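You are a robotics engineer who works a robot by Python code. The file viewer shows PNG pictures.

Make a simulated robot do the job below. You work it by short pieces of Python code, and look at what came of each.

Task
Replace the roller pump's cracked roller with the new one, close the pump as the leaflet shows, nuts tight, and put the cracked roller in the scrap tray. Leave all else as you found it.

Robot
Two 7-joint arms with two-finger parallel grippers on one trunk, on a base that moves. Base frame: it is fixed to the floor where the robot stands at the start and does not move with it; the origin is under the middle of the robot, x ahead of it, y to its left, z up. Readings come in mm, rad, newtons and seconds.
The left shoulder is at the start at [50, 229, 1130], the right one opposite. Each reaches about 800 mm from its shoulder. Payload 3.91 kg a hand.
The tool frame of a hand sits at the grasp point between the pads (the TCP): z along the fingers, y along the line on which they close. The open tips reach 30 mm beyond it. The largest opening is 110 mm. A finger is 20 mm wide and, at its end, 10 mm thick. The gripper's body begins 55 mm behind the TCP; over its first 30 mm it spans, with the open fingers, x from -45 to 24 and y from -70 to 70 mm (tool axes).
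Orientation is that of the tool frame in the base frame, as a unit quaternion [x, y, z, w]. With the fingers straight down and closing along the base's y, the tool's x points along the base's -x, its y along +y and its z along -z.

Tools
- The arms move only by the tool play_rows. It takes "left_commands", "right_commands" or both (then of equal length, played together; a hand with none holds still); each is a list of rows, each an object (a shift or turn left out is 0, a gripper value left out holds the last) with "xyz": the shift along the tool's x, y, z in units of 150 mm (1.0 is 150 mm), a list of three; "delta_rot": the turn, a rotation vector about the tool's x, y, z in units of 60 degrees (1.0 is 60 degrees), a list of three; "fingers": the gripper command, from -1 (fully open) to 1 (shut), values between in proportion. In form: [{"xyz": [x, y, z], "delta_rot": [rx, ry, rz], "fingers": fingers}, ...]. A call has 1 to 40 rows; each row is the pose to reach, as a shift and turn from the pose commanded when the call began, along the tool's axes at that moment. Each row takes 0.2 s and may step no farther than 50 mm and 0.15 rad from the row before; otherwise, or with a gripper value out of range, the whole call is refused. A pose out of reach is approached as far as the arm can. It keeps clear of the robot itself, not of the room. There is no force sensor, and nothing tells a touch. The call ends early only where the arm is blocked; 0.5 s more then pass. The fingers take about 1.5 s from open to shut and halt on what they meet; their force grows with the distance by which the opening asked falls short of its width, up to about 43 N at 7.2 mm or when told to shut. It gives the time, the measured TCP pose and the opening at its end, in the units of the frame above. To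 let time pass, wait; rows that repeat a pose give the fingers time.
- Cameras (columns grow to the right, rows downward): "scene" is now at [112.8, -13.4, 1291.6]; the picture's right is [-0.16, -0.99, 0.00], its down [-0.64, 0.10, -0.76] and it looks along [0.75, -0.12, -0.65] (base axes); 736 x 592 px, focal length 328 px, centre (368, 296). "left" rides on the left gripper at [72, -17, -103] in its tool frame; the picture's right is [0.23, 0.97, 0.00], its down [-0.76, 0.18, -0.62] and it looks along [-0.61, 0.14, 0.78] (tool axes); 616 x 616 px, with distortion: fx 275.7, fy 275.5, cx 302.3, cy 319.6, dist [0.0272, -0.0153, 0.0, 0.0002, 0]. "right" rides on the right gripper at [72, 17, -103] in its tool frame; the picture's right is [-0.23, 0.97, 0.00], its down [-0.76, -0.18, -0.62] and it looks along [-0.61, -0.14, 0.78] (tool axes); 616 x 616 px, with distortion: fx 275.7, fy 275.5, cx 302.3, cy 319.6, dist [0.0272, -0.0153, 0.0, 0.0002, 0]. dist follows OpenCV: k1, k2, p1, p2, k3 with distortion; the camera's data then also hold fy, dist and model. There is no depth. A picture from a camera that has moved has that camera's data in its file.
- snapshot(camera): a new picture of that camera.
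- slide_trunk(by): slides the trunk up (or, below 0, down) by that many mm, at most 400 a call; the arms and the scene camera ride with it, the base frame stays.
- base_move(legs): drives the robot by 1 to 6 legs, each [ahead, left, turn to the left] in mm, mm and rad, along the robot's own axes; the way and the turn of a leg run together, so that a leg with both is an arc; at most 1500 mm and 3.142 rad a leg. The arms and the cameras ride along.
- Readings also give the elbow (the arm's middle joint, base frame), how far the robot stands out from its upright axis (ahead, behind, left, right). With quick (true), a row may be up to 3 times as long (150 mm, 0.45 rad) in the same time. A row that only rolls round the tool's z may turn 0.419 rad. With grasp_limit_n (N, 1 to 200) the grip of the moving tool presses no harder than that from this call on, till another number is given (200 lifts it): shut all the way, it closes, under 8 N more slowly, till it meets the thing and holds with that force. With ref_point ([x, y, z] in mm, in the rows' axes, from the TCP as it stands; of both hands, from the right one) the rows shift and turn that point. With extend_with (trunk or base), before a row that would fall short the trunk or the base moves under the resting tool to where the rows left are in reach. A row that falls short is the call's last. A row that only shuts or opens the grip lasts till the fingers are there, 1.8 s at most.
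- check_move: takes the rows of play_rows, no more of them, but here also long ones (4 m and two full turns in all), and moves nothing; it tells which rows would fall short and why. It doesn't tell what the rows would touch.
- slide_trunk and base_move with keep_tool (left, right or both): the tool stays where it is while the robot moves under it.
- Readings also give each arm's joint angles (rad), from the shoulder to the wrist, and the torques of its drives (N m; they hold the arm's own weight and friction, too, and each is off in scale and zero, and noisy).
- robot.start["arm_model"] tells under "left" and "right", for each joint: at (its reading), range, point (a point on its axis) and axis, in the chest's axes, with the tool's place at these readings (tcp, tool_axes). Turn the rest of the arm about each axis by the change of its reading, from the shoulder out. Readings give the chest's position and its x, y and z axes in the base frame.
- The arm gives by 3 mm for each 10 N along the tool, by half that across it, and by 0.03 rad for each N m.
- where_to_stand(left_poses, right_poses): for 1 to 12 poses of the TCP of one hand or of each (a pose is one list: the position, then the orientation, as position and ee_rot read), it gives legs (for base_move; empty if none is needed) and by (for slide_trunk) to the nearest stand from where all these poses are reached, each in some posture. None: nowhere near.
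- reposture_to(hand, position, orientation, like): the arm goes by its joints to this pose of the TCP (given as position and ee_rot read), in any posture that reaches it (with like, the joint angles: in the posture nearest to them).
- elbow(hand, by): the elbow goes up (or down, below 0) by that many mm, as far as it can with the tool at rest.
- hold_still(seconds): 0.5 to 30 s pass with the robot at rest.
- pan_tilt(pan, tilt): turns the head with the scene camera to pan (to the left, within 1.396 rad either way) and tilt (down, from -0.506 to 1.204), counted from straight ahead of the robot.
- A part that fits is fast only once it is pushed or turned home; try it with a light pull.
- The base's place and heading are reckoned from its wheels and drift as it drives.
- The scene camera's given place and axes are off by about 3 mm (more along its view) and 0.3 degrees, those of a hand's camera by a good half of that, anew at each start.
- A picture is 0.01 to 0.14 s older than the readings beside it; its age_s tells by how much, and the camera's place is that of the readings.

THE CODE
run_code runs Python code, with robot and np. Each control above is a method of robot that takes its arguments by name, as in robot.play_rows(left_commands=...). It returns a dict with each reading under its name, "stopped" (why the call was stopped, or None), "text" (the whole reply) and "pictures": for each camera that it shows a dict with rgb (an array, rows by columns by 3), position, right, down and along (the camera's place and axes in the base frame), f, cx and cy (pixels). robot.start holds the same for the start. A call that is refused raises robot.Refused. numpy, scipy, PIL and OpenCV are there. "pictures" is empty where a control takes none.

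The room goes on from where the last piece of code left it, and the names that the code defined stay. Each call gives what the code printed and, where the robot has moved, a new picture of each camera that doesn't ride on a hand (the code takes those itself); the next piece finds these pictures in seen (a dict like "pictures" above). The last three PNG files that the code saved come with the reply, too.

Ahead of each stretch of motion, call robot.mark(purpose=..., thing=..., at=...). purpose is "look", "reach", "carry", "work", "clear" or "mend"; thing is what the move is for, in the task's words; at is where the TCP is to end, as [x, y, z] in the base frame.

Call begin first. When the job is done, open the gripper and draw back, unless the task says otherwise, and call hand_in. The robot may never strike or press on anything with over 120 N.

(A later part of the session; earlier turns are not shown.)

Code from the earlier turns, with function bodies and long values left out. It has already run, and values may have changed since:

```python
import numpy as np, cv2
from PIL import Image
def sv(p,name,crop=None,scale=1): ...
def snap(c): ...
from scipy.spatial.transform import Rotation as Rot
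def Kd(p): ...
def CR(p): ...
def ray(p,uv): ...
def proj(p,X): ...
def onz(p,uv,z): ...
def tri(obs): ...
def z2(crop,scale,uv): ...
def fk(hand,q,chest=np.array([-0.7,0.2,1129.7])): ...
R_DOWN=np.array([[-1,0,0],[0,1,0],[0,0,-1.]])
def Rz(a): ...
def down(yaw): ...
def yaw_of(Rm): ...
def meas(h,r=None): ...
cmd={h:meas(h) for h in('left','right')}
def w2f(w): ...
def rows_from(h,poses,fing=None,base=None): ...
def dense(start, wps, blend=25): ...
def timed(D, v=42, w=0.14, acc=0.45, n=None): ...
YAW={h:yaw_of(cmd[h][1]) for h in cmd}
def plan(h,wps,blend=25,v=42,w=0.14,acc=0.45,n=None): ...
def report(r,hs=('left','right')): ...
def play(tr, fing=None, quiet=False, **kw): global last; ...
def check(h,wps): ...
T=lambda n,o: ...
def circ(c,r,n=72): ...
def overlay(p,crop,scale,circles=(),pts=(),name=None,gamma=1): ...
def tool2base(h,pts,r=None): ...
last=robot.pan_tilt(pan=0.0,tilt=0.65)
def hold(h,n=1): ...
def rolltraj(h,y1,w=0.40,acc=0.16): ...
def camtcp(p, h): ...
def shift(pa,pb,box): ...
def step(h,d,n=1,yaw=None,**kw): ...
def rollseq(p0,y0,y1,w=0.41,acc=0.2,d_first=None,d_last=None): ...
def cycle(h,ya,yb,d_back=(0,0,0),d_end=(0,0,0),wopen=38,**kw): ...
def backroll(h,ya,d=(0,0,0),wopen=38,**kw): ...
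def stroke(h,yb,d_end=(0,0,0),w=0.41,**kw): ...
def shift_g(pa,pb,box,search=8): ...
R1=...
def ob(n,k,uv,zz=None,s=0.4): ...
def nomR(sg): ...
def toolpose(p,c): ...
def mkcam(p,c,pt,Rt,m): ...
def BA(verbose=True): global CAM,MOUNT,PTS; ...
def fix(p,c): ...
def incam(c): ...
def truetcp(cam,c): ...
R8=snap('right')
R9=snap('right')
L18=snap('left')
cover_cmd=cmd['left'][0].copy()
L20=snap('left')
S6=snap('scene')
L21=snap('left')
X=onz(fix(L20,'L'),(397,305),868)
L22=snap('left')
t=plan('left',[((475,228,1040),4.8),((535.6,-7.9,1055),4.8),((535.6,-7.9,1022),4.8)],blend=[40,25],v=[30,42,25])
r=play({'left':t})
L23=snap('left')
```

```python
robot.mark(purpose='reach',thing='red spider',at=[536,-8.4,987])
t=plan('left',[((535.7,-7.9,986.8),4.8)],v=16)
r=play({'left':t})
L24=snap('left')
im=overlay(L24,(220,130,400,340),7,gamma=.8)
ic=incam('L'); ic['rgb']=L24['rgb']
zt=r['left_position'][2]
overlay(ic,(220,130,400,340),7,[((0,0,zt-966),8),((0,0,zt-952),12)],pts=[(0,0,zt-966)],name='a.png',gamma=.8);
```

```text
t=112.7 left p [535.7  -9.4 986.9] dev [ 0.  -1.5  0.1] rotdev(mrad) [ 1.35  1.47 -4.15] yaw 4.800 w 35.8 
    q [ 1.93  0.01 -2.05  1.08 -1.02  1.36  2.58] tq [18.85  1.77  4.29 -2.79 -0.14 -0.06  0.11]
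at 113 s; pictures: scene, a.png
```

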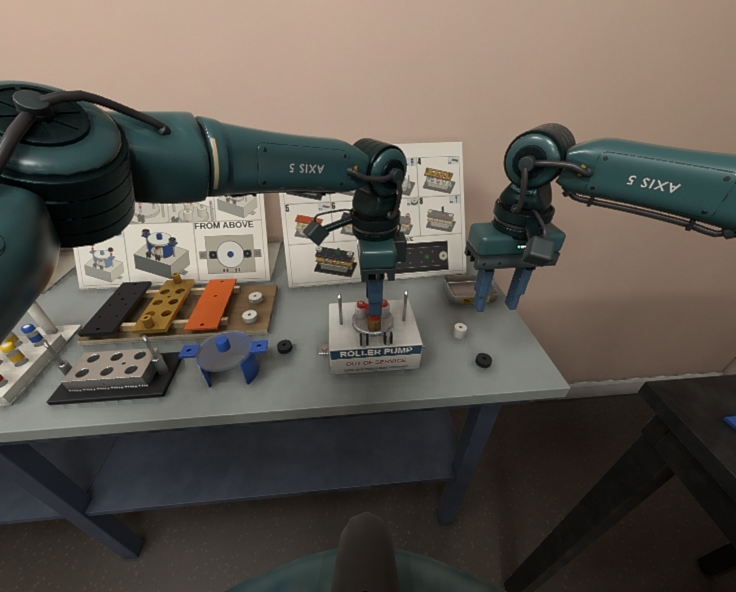

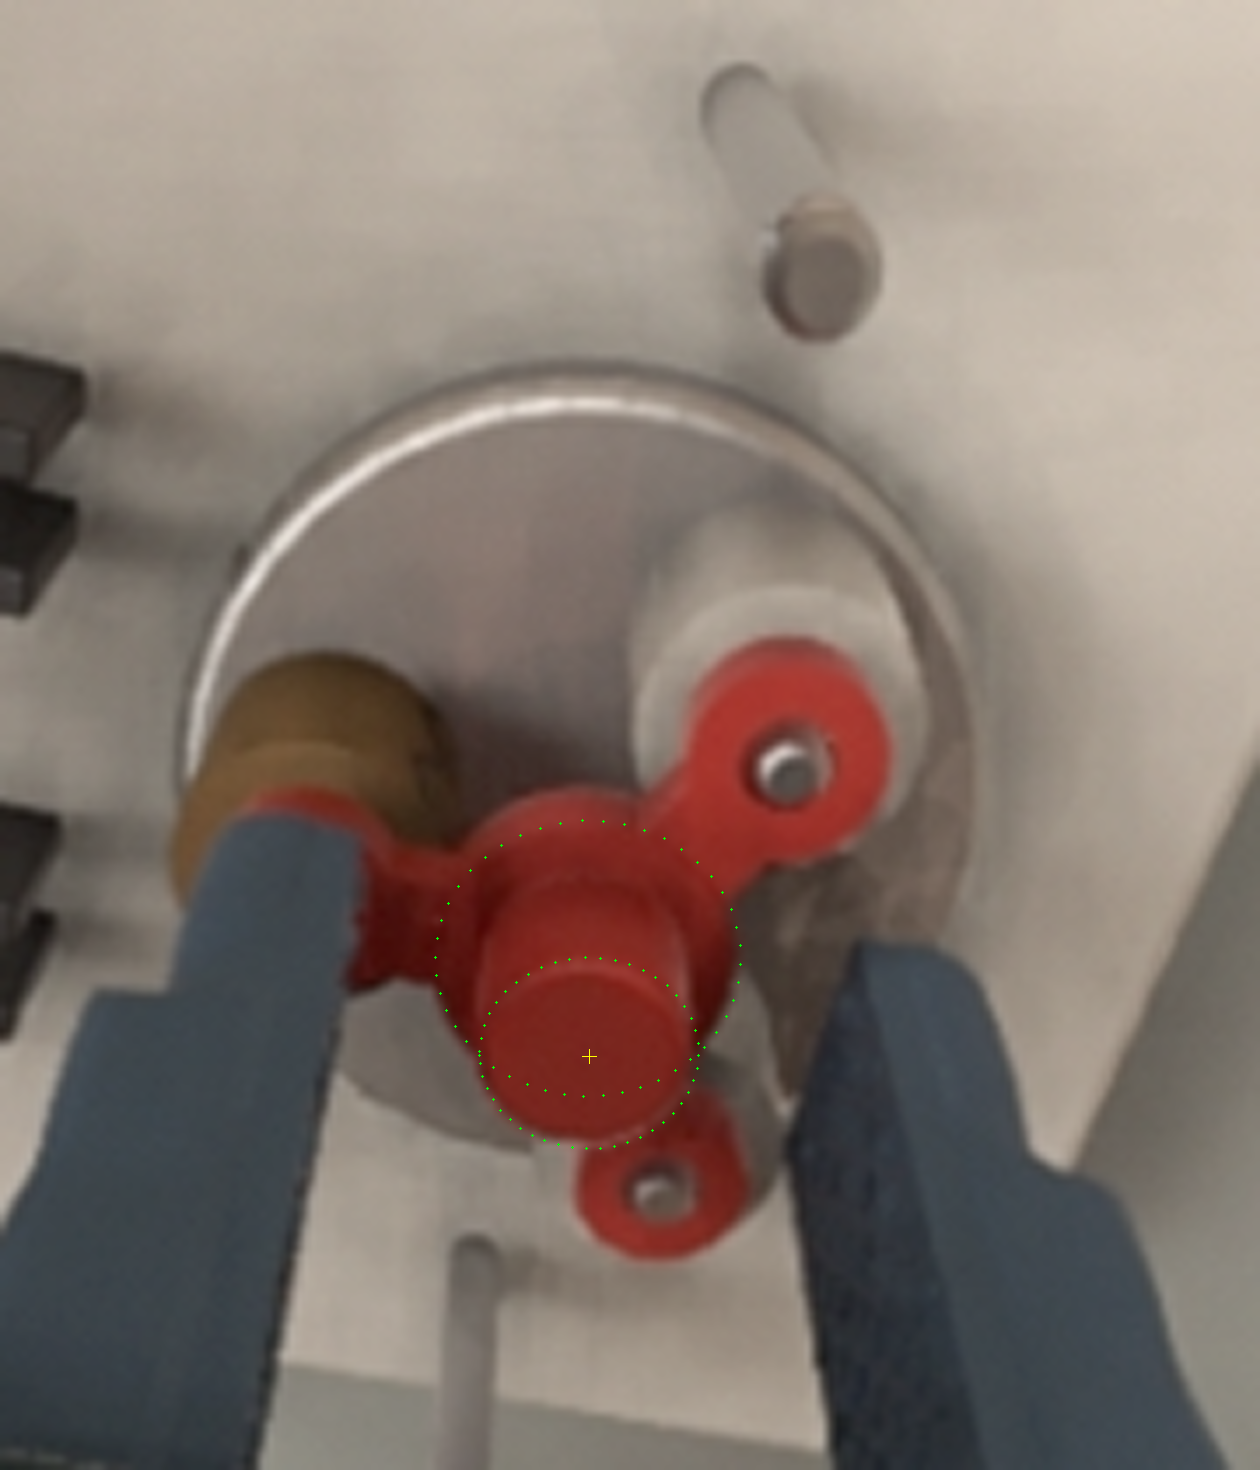

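```python
robot.mark(purpose='carry',thing='red spider',at=[530,165,1040])
r=play({'left':hold('left')},{'left':{0:1.0}})
L25=snap('left'); spider_cmd=cmd['left'][0].copy(); spider_meas=np.array(r['left_position'])
t=plan('left',[(spider_cmd+[0,0,12],4.8)],v=6)
r=play({'left':t})
L26=snap('left'); S7=snap('scene')
a=overlay(L25,(230,140,380,340),6,gamma=.8); b=overlay(L26,(230,140,380,340),6,gamma=.8)
Image.fromarray(np.hstack([a,b])).save('a.png')
overlay(S7,(310,270,440,380),8,name='b.png',gamma=.8);
```

```text
t=113.4 left p [535.7  -9.4 986.9] dev [ 0.  -1.5  0.1] rotdev(mrad) [-0.12  2.83 -4.15] yaw 4.800 w 14.4 
    q [ 1.93  0.01 -2.05  1.08 -1.02  1.36  2.58] tq [19.05  1.38  4.37 -3.4  -0.08 -0.03  0.07]
t=114.4 left p [536.7  -7.9 998.4] dev [ 1.   0.  -0.4] rotdev(mrad) [ 1.35  1.47 -4.15] yaw 4.800 w 14.4 
    q [ 1.95  0.02 -2.04  1.08 -1.01  1.38  2.57] tq [18.69  1.27  4.61 -3.42  0.01  0.03  0.04]
at 114 s; pictures: scene, a.png, b.png
```

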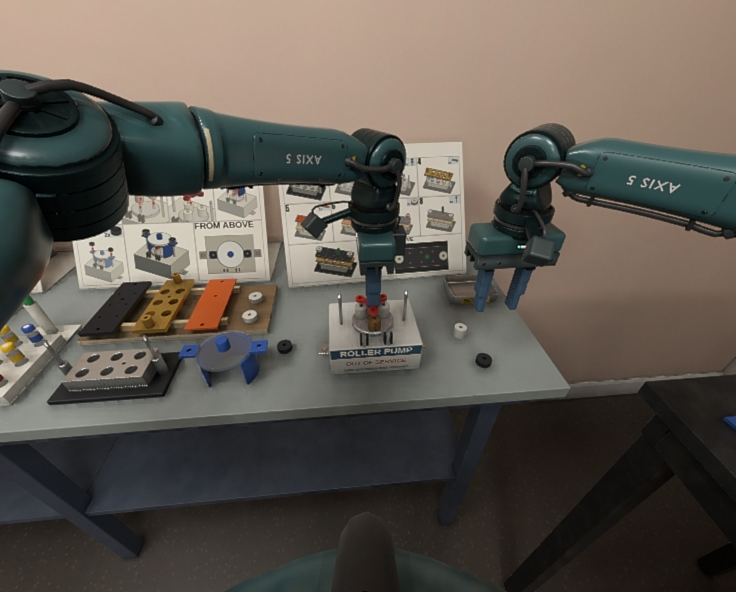

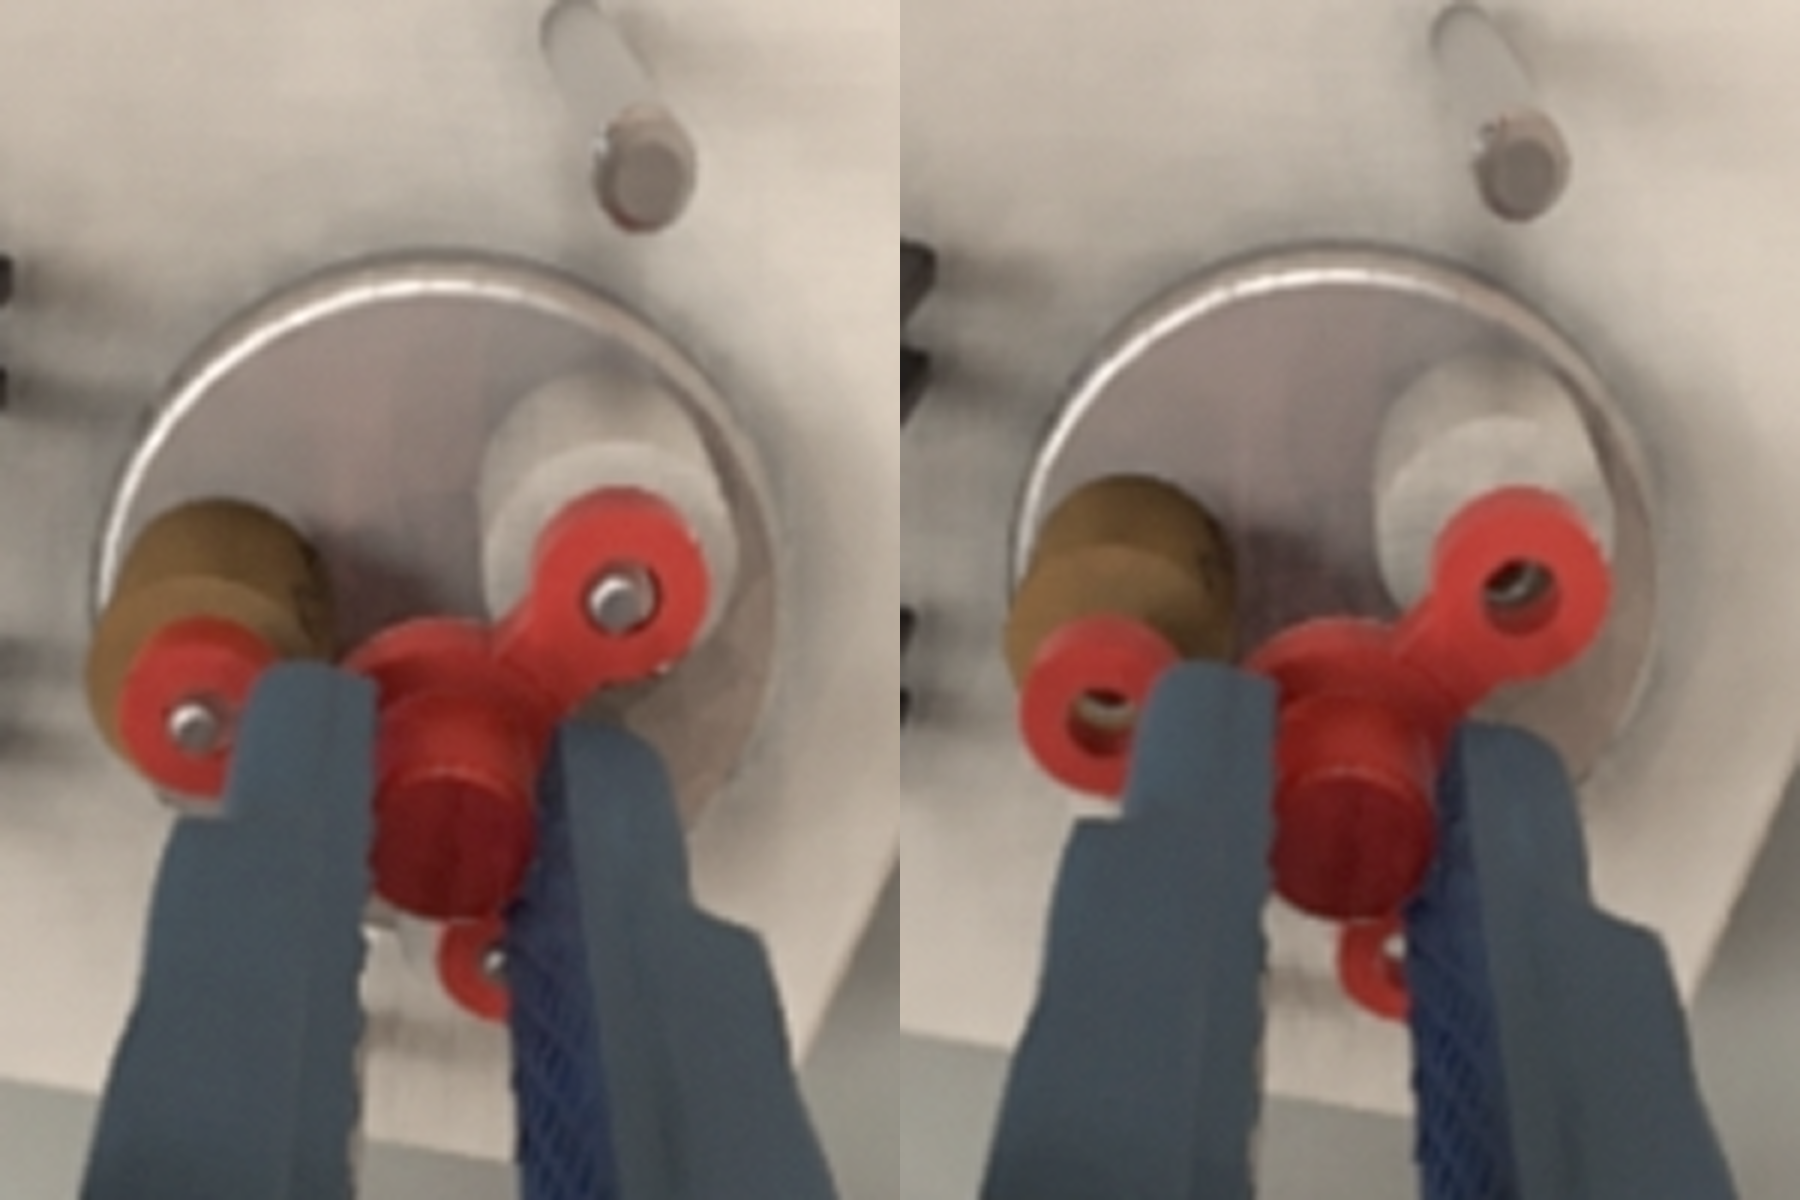

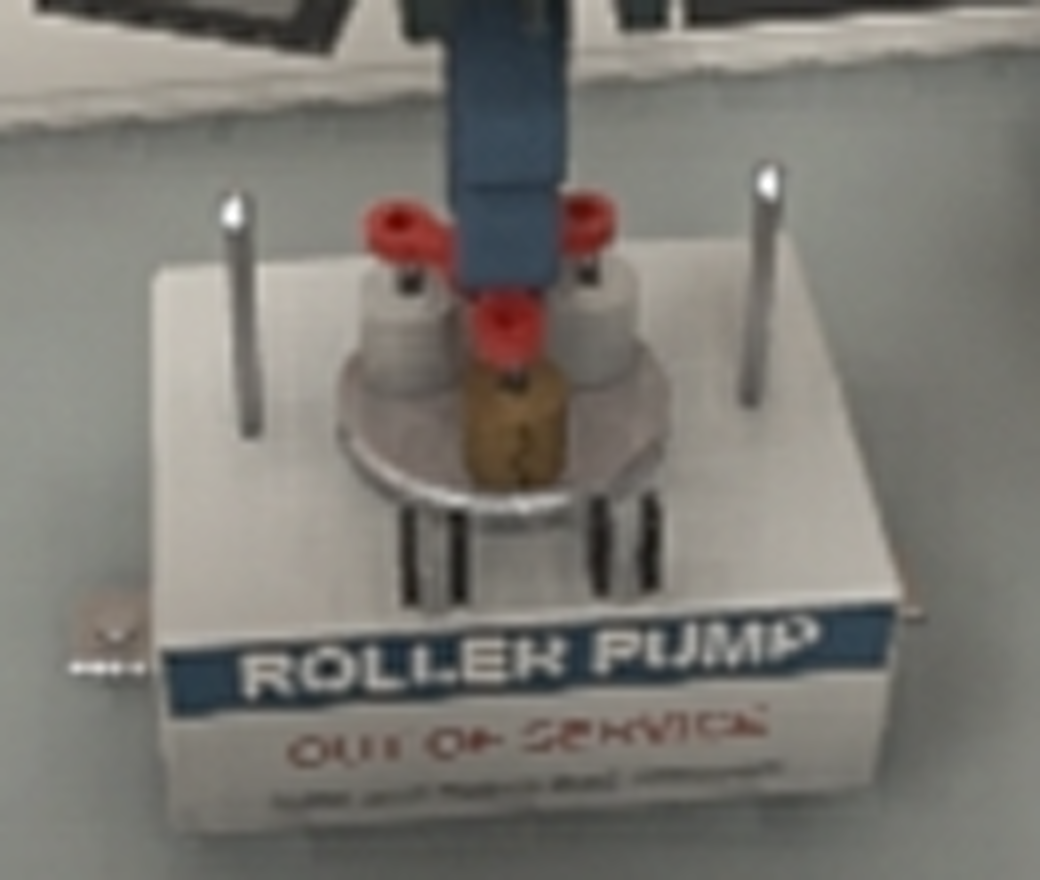

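```python
tl=plan('left',[(spider_cmd+[0,0,62],4.8),((530,170,1050),4.8)],blend=14,v=[25,42])
tr=plan('right',[((510,-100,1040),0.1),((514,-11,1038),0.1),((514,-11,1015),0.1)],blend=[40,15],v=[40,40,20])
print(len(tl),len(tr))
r=play({'left':tl[:3]},quiet=True) if False else None
robot.mark(purpose='reach',thing='cracked roller',at=[514,-10.4,1015])
tr=np.vstack([hold('right',4),tr])
N=max(len(tl),len(tr)); print([round(tl[min(i,len(tl)-1),1]-tr[i,1]) for i in range(N)])
r=play({'left':tl,'right':tr},{'right':{4:w2f(36)}})
R10=snap('right')
overlay(fix(R10,'R'),(200,150,400,350),7,[((513.9,-10.4,946),10),((513.9,-10.4,927),10)],pts=[PTS['pinF'],PTS['pinL'],PTS['pinR']],name='a.png',gamma=.8);
```

```text
8 8
[187, 187, 203, 242, 275, 291, 285, 259, 221, 191, 181, 181]
t=117.1 left p [ 529.3  170.3 1049.9] dev [-0.7  0.3 -0.1] rotdev(mrad) [ 2.83  0.12 -1.32] yaw 4.800 w 14.4 
    q [ 2.12  0.48 -2.09  1.38 -1.05  1.45  2.39] tq [17.43 -0.49  5.2  -3.1  -0.08 -0.02  0.08]
t=117.1 right p [ 513.1   -9.8 1015.7] dev [-0.9  1.2  0.7] rotdev(mrad) [-2.   -0.1   4.01] yaw 0.100 w 35.9 
    q [ 1.81  0.17 -1.69  1.24 -1.33  1.58 -2.18] tq [11.46  2.2   4.91 -1.36 -0.06 -0.08 -0.1 ]
at 117 s; pictures: scene, a.png
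```

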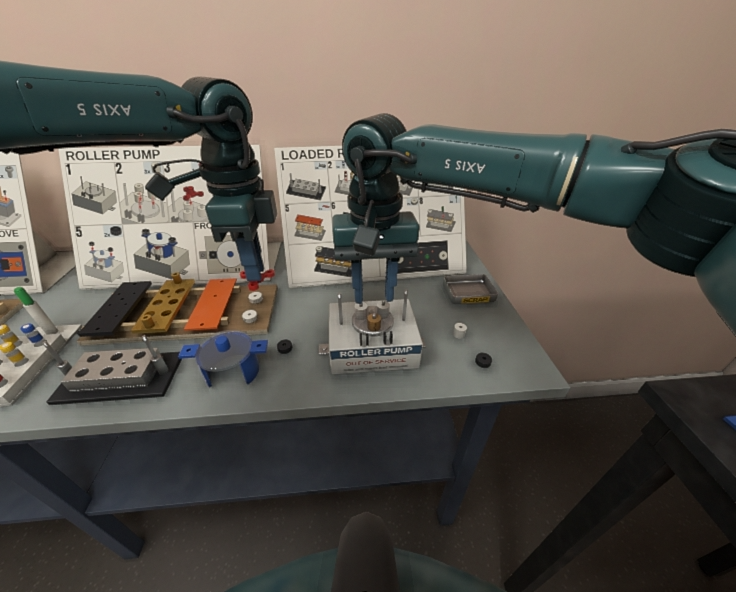

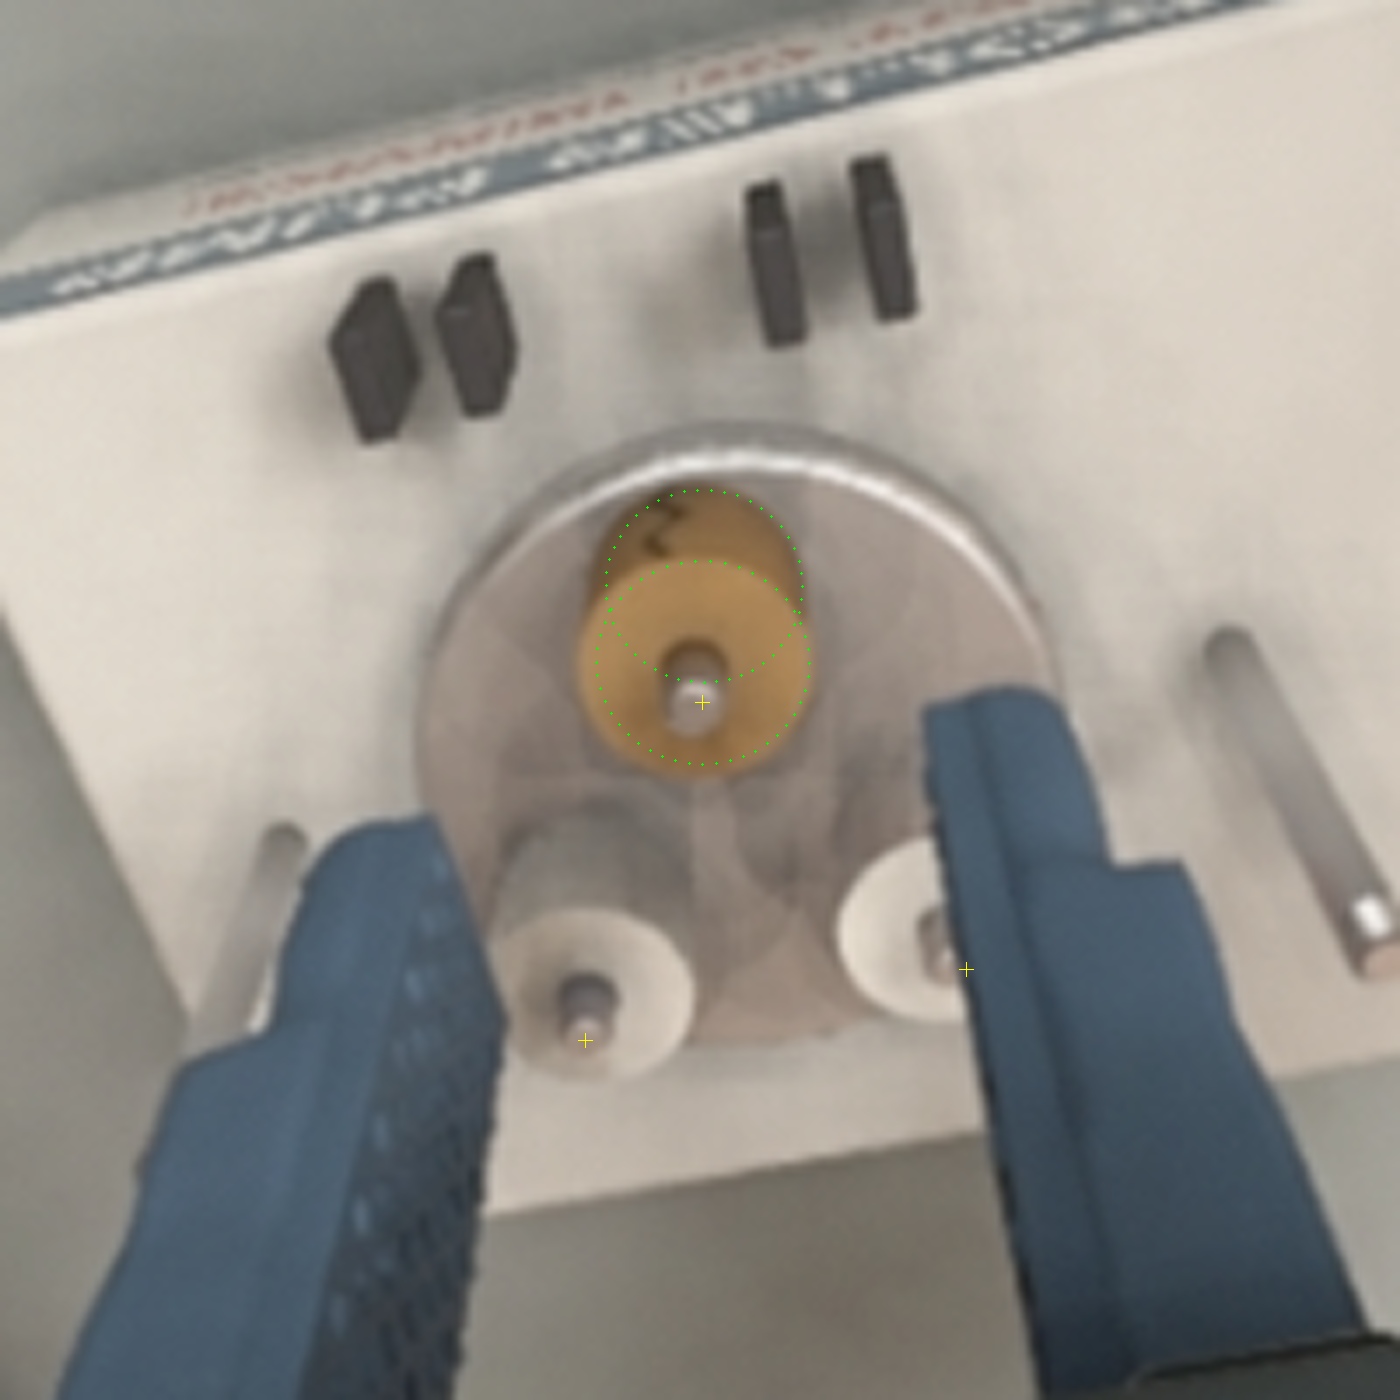

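```python
robot.mark(purpose='reach',thing='cracked roller',at=[514,-10.4,962])
t=plan('right',[((514.5,-11.6,962),0.1)],v=20)
r=play({'right':t})
R11=snap('right')
def ic_(p,c): q=incam(c); q['rgb']=p['rgb']; return q
zt=r['right_position'][2]
overlay(ic_(R11,'R'),(220,190,380,350),8,[((0,0,zt-947),11),((0,0,zt-927),11),((0,0,zt-947),3.2)],pts=[(0,0,zt-954.4)],name='a.png',gamma=.8);
```

```text
t=118.4 right p [514.8 -11.3 962.7] dev [0.3 0.3 0.7] rotdev(mrad) [0.   0.   4.01] yaw 0.100 w 35.9 
    q [ 1.72  0.18 -1.73  1.28 -1.39  1.49 -2.17] tq [11.57  2.11  5.04  0.02 -0.11 -0.06 -0.03]
at 118 s; pictures: scene, a.png
```

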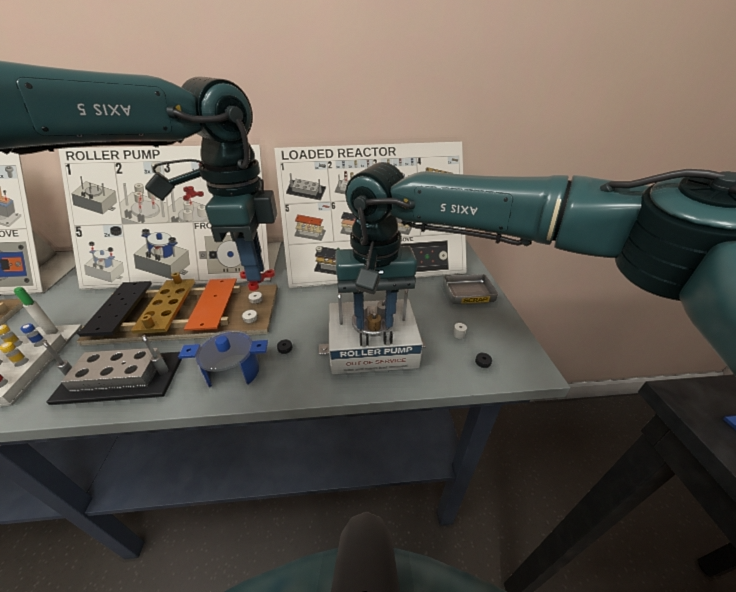

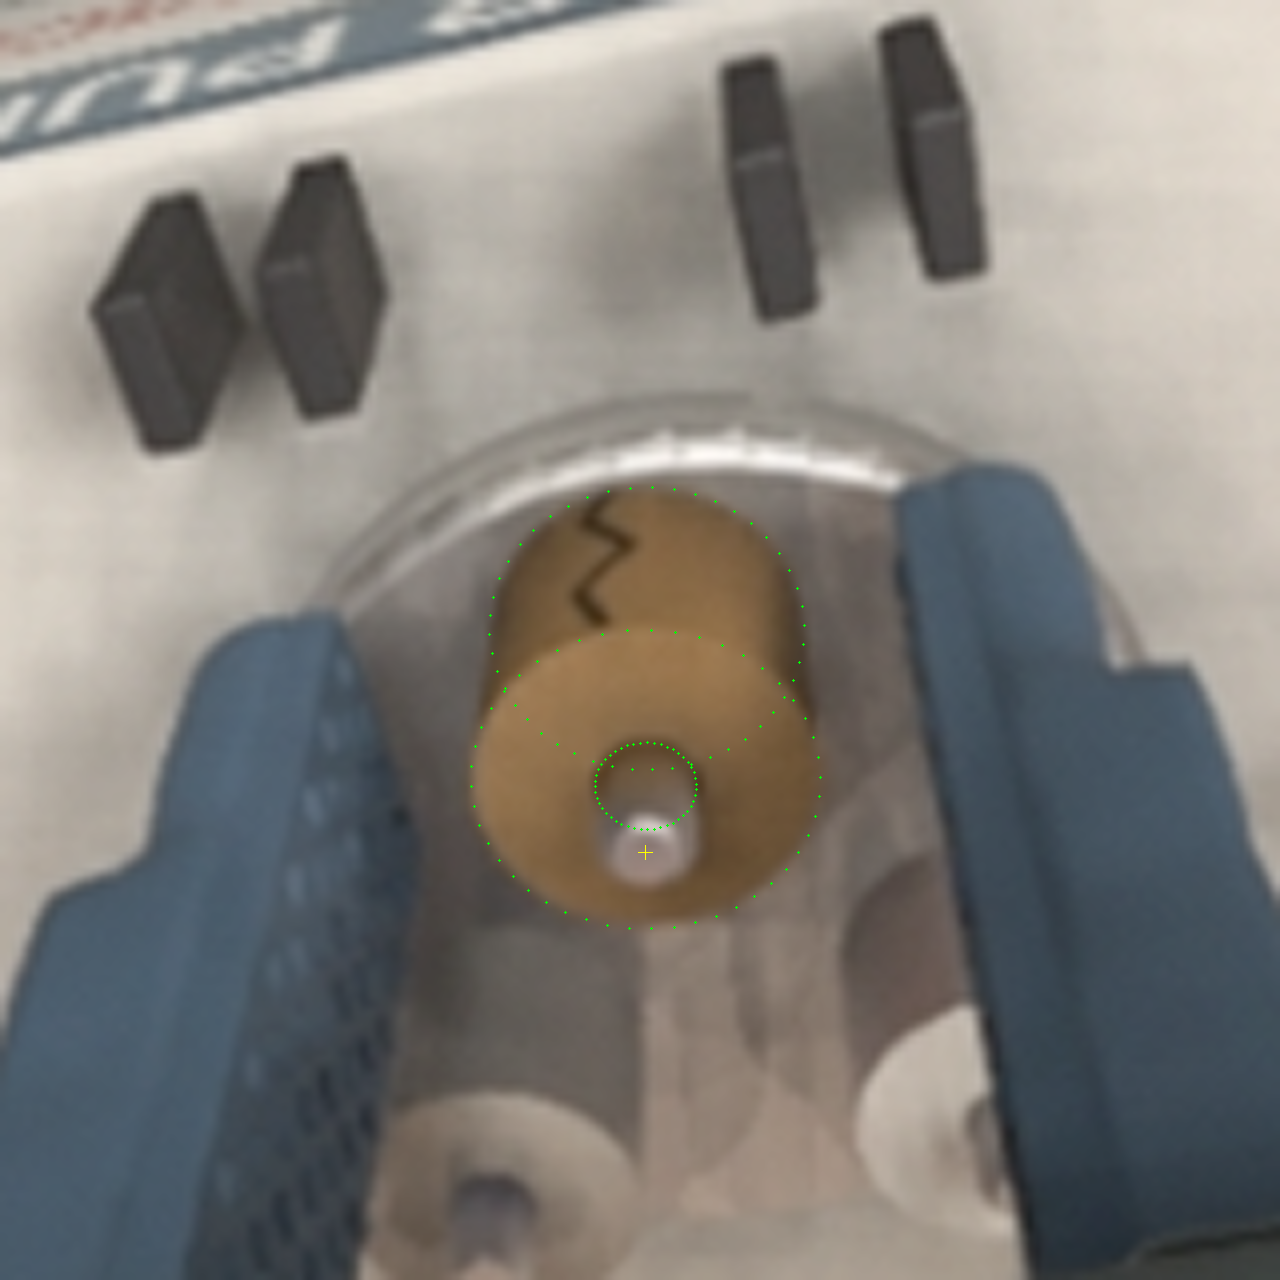

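```python
S8=snap('scene')
overlay(S8,(430,260,510,340),10,name='a.png',gamma=.8)
overlay(R1,(0,0,300,200),4,name='b.png',gamma=.8)
overlay(R9,(150,150,450,420),4,name='c.png',gamma=.8)
for n in ('roller','boltL'): print(n,proj(S8,PTS[n]))
```

```text
roller [461.48 327.81]
boltL [324.27 348.02]
at 118 s; pictures: a.png, b.png, c.png
```

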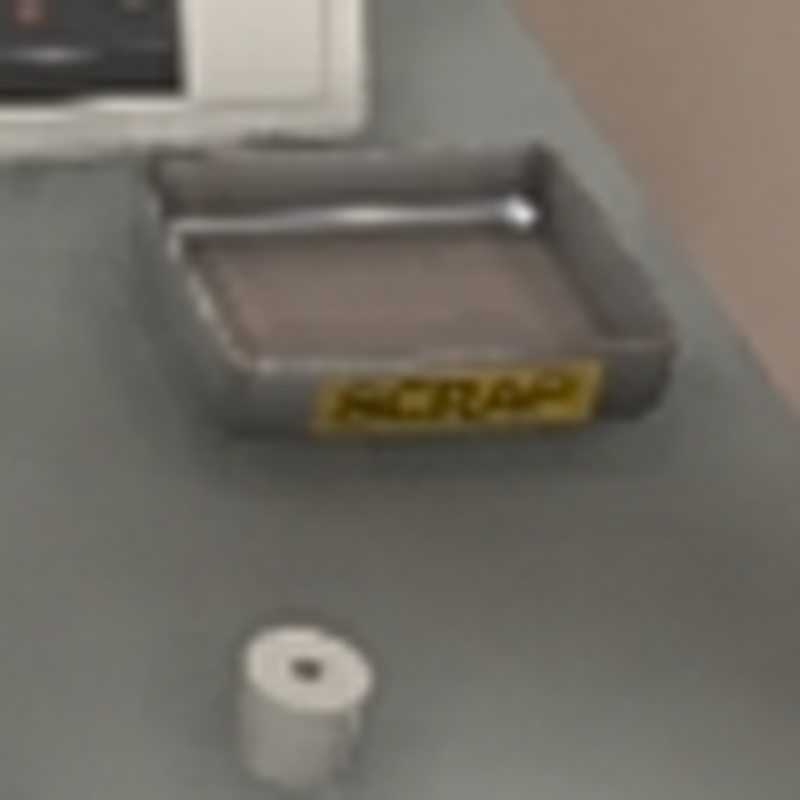

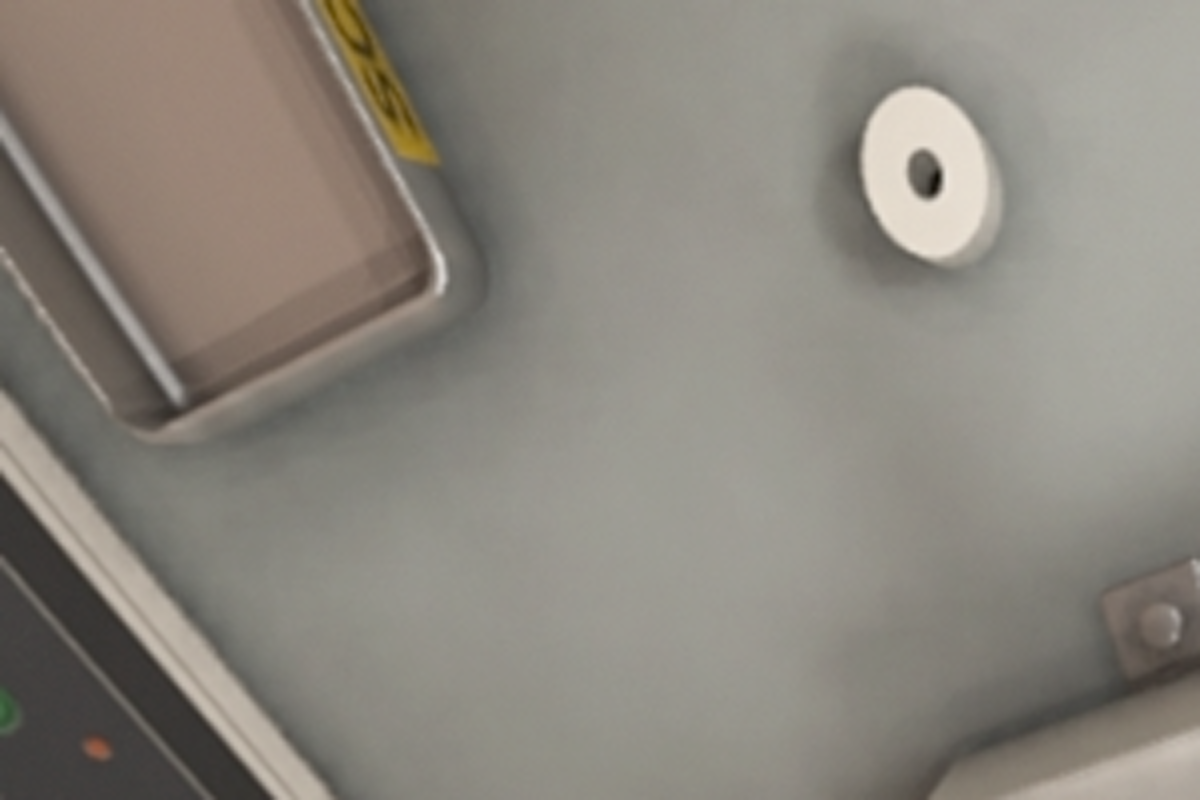

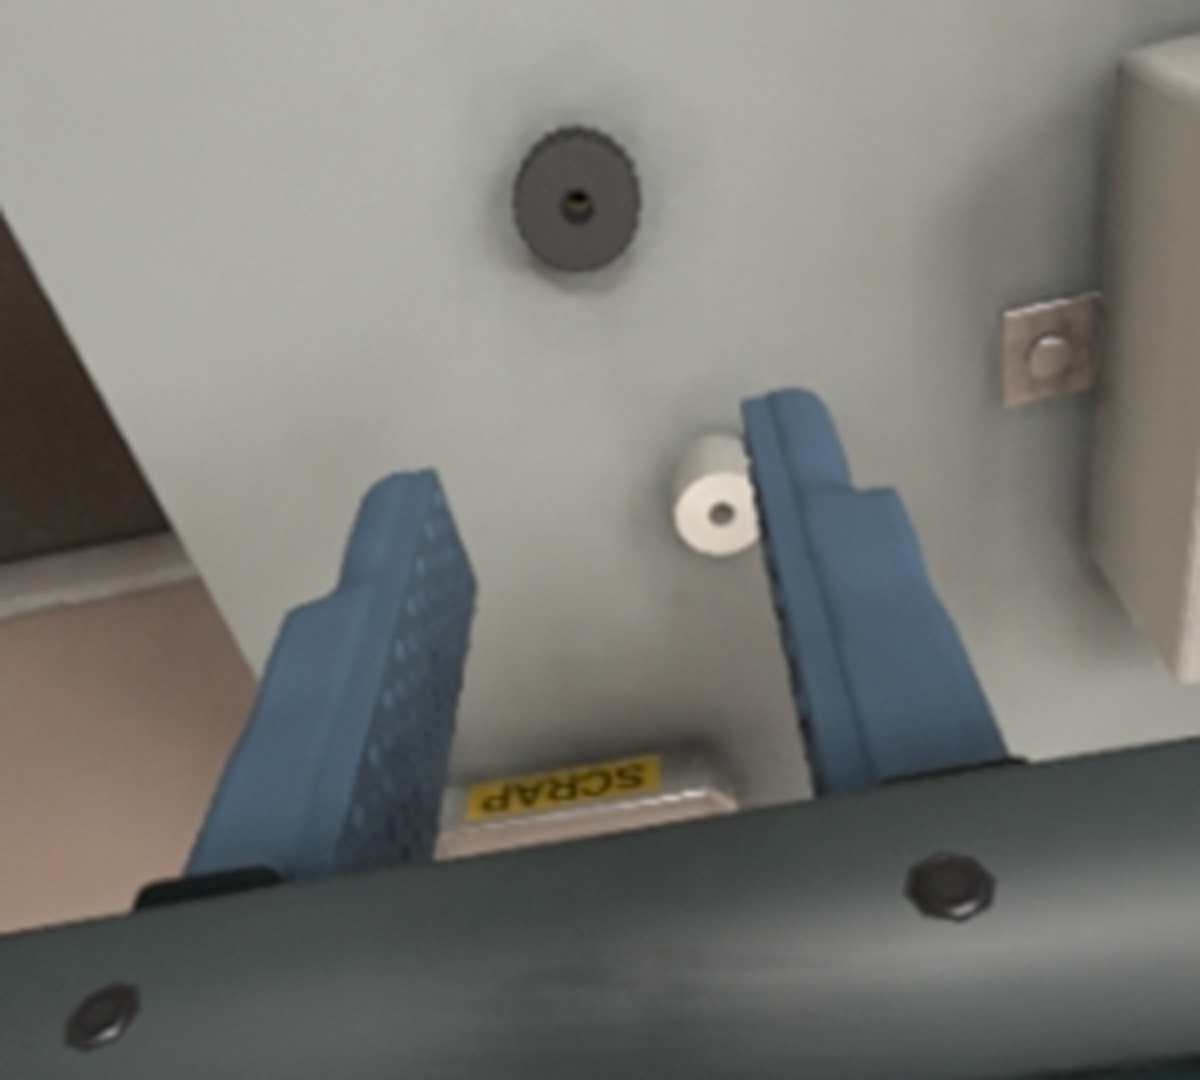

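```python
sc=lambda uv: np.array(z2((430,260),10,uv))+[1.3,1.0]
T('FL',[(S8,sc((255,367))),(CAM['R1'],z2((0,0),4,(440,280))),(fix(R9,'R'),z2((150,150),4,(722,795)))])
T('BL',[(S8,sc((152,158))),(CAM['R1'],z2((0,0),4,(130,432)))])
T('roller',[(CAM['R1'],z2((0,0),4,(925,174))),(fix(R9,'R'),z2((150,150),4,(722,513))),(CAM['L16'],z2((150,80),5,(690,1250)))])
T('nutR',[(fix(R9,'R'),z2((150,150),4,(577,207))),(fix(R8,'R'),(300.2,283.5))])
for uv in [(255,367),(152,158),(540,148),(675,347)]: print(onz(S8,sc(uv),885))
print('floor',onz(S8,sc((200,240)),862),onz(S8,sc((530,225)),862), onz(CAM['R1'],z2((0,0),4,(185,400)),863))
def Rt_(yaw,tilt): return Rz(yaw)@Rot.from_euler('y',-tilt).as_matrix()@R_DOWN
print(Rt_(0,0.3)[:,2])
for tilt in (0.2,0.3,0.4,0.5):
    poses=[((514.5,-11.6,1035),down(0.1)),((600,-150,1030),Rt_(0.08,tilt*.6)),((672,-222,960),Rt_(0.05,tilt)),((682,-222,900),Rt_(0.05,tilt))]
    c=robot.check_move(right_commands=rows_from('right',poses)); print(tilt,c['text'])
```

```text
FL [ 659.62 -181.19  881.1 ] [array([-1.1, -0.6]), array([-0.1, -2.5]), array([-0.8, -0.6])]
BL [ 733.17 -174.64  882.92] [array([-0.5, -0.1]), array([-0.4, -1.6])]
roller [ 567.66 -173.98  878.65] [array([-0.1, -0.3]), array([ 0.2, -0.3]), array([0.2, 0.1])]
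nutR [ 495.91 -199.12  871.66] [array([ 0.2, -0. ]), array([-0.3,  0. ])]
[ 652.38 -181.36  885.  ]
[ 729.49 -174.7   885.  ]
[ 733.59 -262.96  885.  ]
[ 659.26 -269.96  885.  ]
floor [ 730.16 -189.12  862.  ] [ 736.19 -266.34  862.  ] [ 733.15 -178.51  863.  ]
[ 0.3   0.   -0.96]
0.2 every row is in reach
0.3 every row is in reach
0.4 every row is in reach
0.5 every row is in reach
at 118 s; pictures: scene
```

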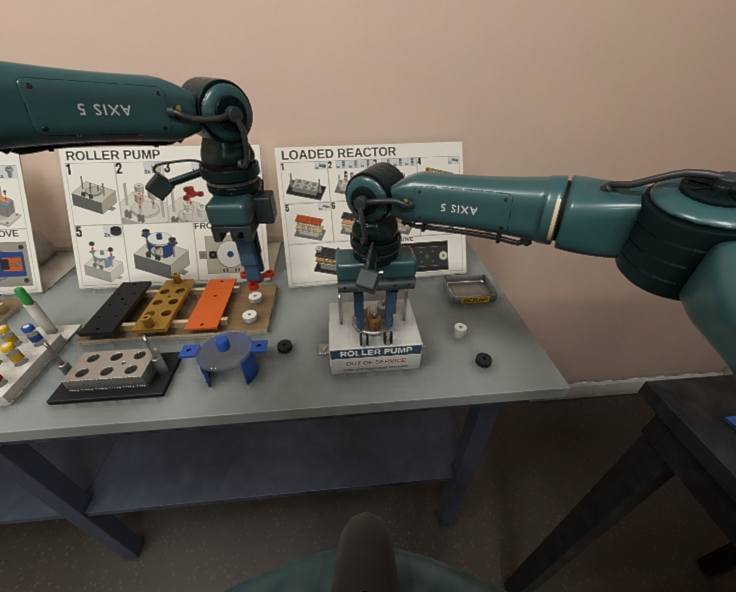

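```python
TILT={'left':0.,'right':0.}
def playT(h,t,tilts,fing=None,**kw):
    # tilts: tilt at start and at each waypoint
    global last
    tt=np.interp(t[:,4],np.arange(len(tilts)),tilts)
    f=[None]*len(t)
    for k,val in (fing or {}).items(): f[k]=val
    poses=[(x[:3],Rt_(x[3],a)) for x,a in zip(t,tt)]
    r=robot.play_rows(**{h+'_commands':rows_from(h,poses,f)},**kw); last=r
    cmd[h]=(t[-1,:3].copy(),poses[-1][1]); YAW[h]=t[-1,3]; TILT[h]=tt[-1]
    report(r,(h,))
    if r.get('stopped'): print(r['text']); raise RuntimeError('stopped')
    return r
robot.mark(purpose='carry',thing='cracked roller',at=[685,-223,900])
r=play({'right':hold('right')},{'right':{0:w2f(17.5)}})
R12=snap('right'); pin_cmd=cmd['right'][0].copy(); pin_meas=np.array(r['right_position'])
t=plan('right',[(pin_cmd+[0,0,32],0.1)],v=12)
r=play({'right':t})
R13=snap('right'); S9=snap('scene')
a=overlay(R12,(230,190,380,340),6,gamma=.8); b=overlay(R13,(230,190,380,340),6,gamma=.8)
Image.fromarray(np.hstack([a,b])).save('a.png'); overlay(S9,(310,270,440,380),8,name='b.png',gamma=.8);
```

```text
t=119.4 right p [514.8 -11.2 962.6] dev [0.3 0.4 0.6] rotdev(mrad) [0.   0.   4.01] yaw 0.100 w 21.1 
    q [ 1.72  0.18 -1.73  1.28 -1.39  1.49 -2.16] tq [11.49  1.72  4.71 -0.44 -0.04  0.01 -0.02]
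t=120.5 right p [512.7 -10.2 993. ] dev [-1.8  1.4 -1. ] rotdev(mrad) [0.   0.   4.01] yaw 0.100 w 21.1 
    q [ 1.77  0.18 -1.7   1.26 -1.36  1.54 -2.17] tq [12.1   2.    4.93 -0.74  0.06  0.16 -0.13]
at 121 s; pictures: scene, a.png, b.png
```

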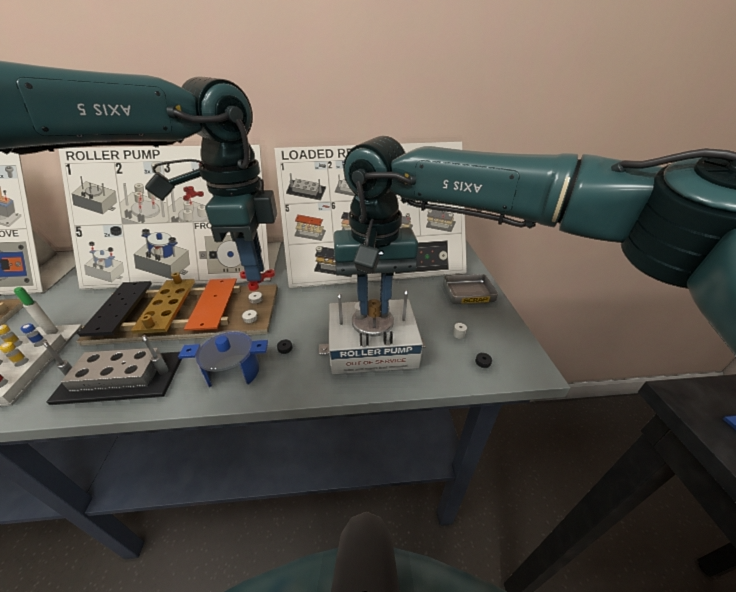

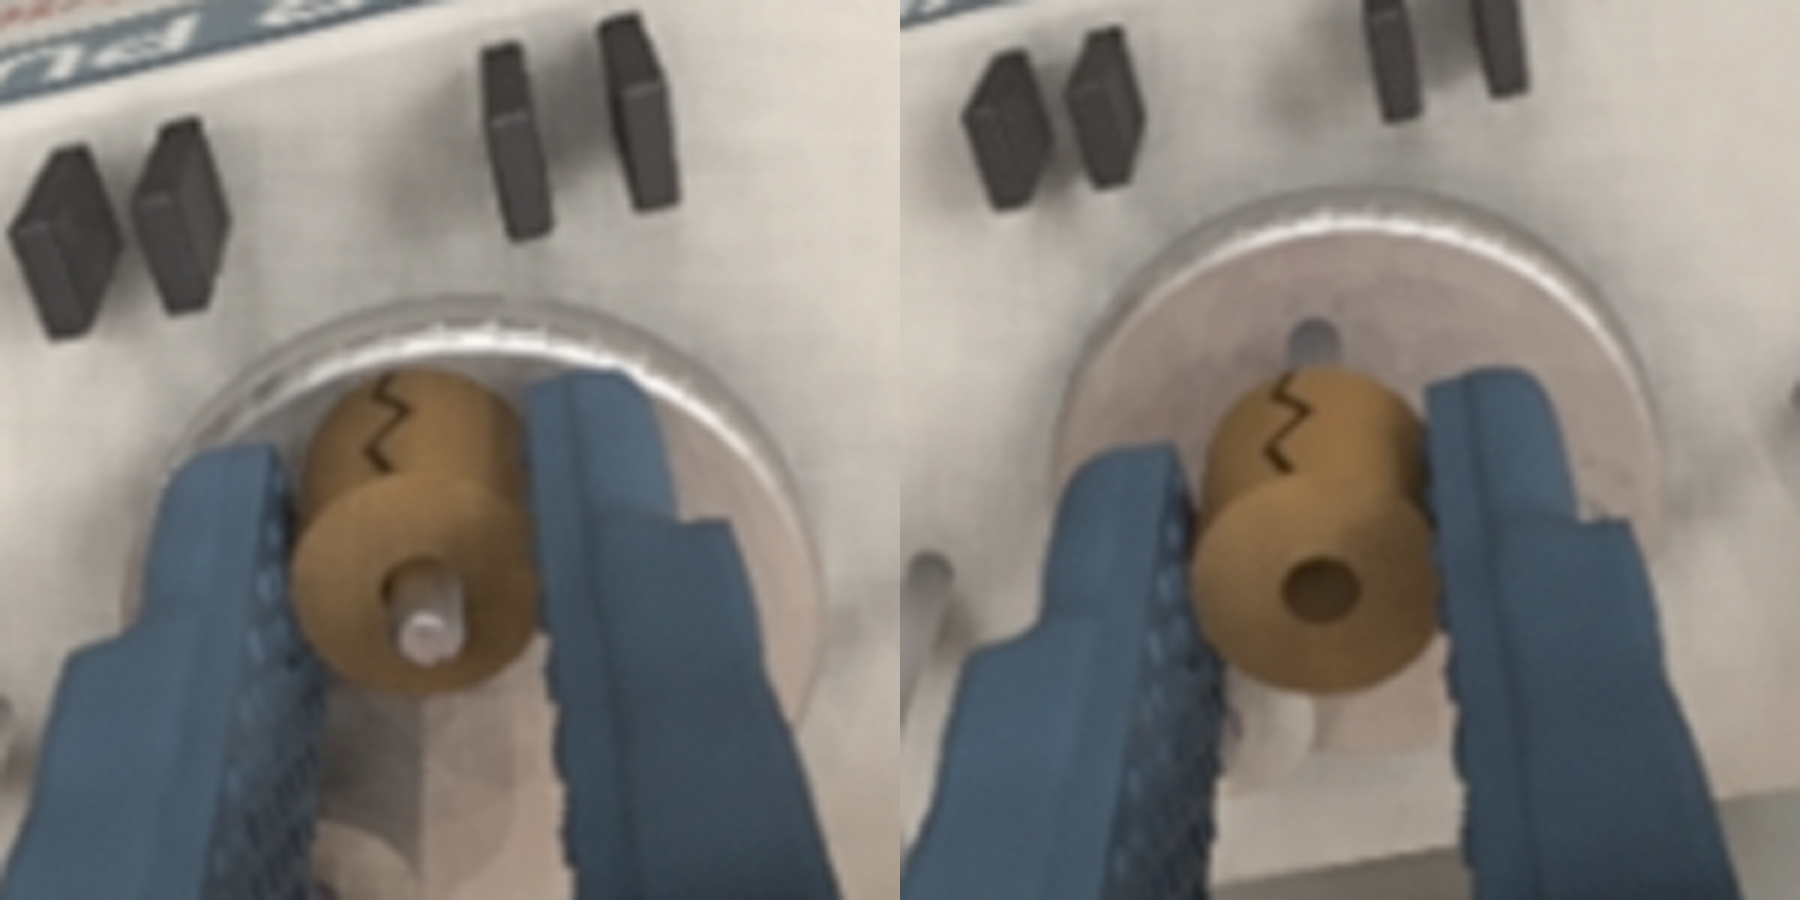

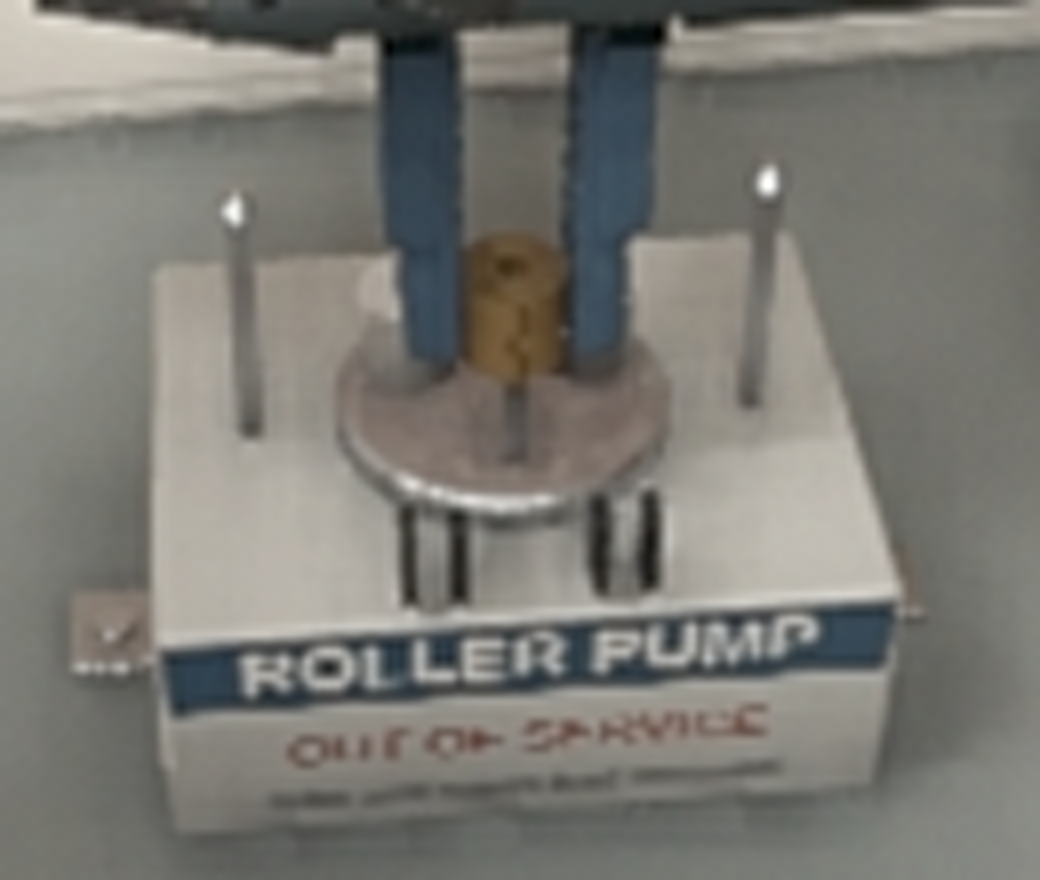

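```python
t=plan('right',[((514.5,-11.6,1045),0.1),((600,-150,1035),0.08),((682,-223,985),0.06),((685,-223,925),0.06),((685,-223,903),0.06)],blend=[14,50,35,5],v=[30,42,42,35,14])
r=playT('right',t,[0,0,0.15,0.28,0.28,0.28])
R14=snap('right'); sv(R14,'a.png',scale=1.5)
```

```text
t=123.6 right p [ 684.6 -222.4  904.4] dev [-0.4  0.6  1.4] rotdev(mrad) [-2.12 -1.03 -1.74] yaw 0.060 w 21.1 
    q [ 1.55  0.36 -1.73  0.75 -1.56  1.18 -2.79] tq [13.38  1.52  3.91 -0.2  -0.07 -0.24 -0.08]
at 124 s; pictures: scene, a.png
```

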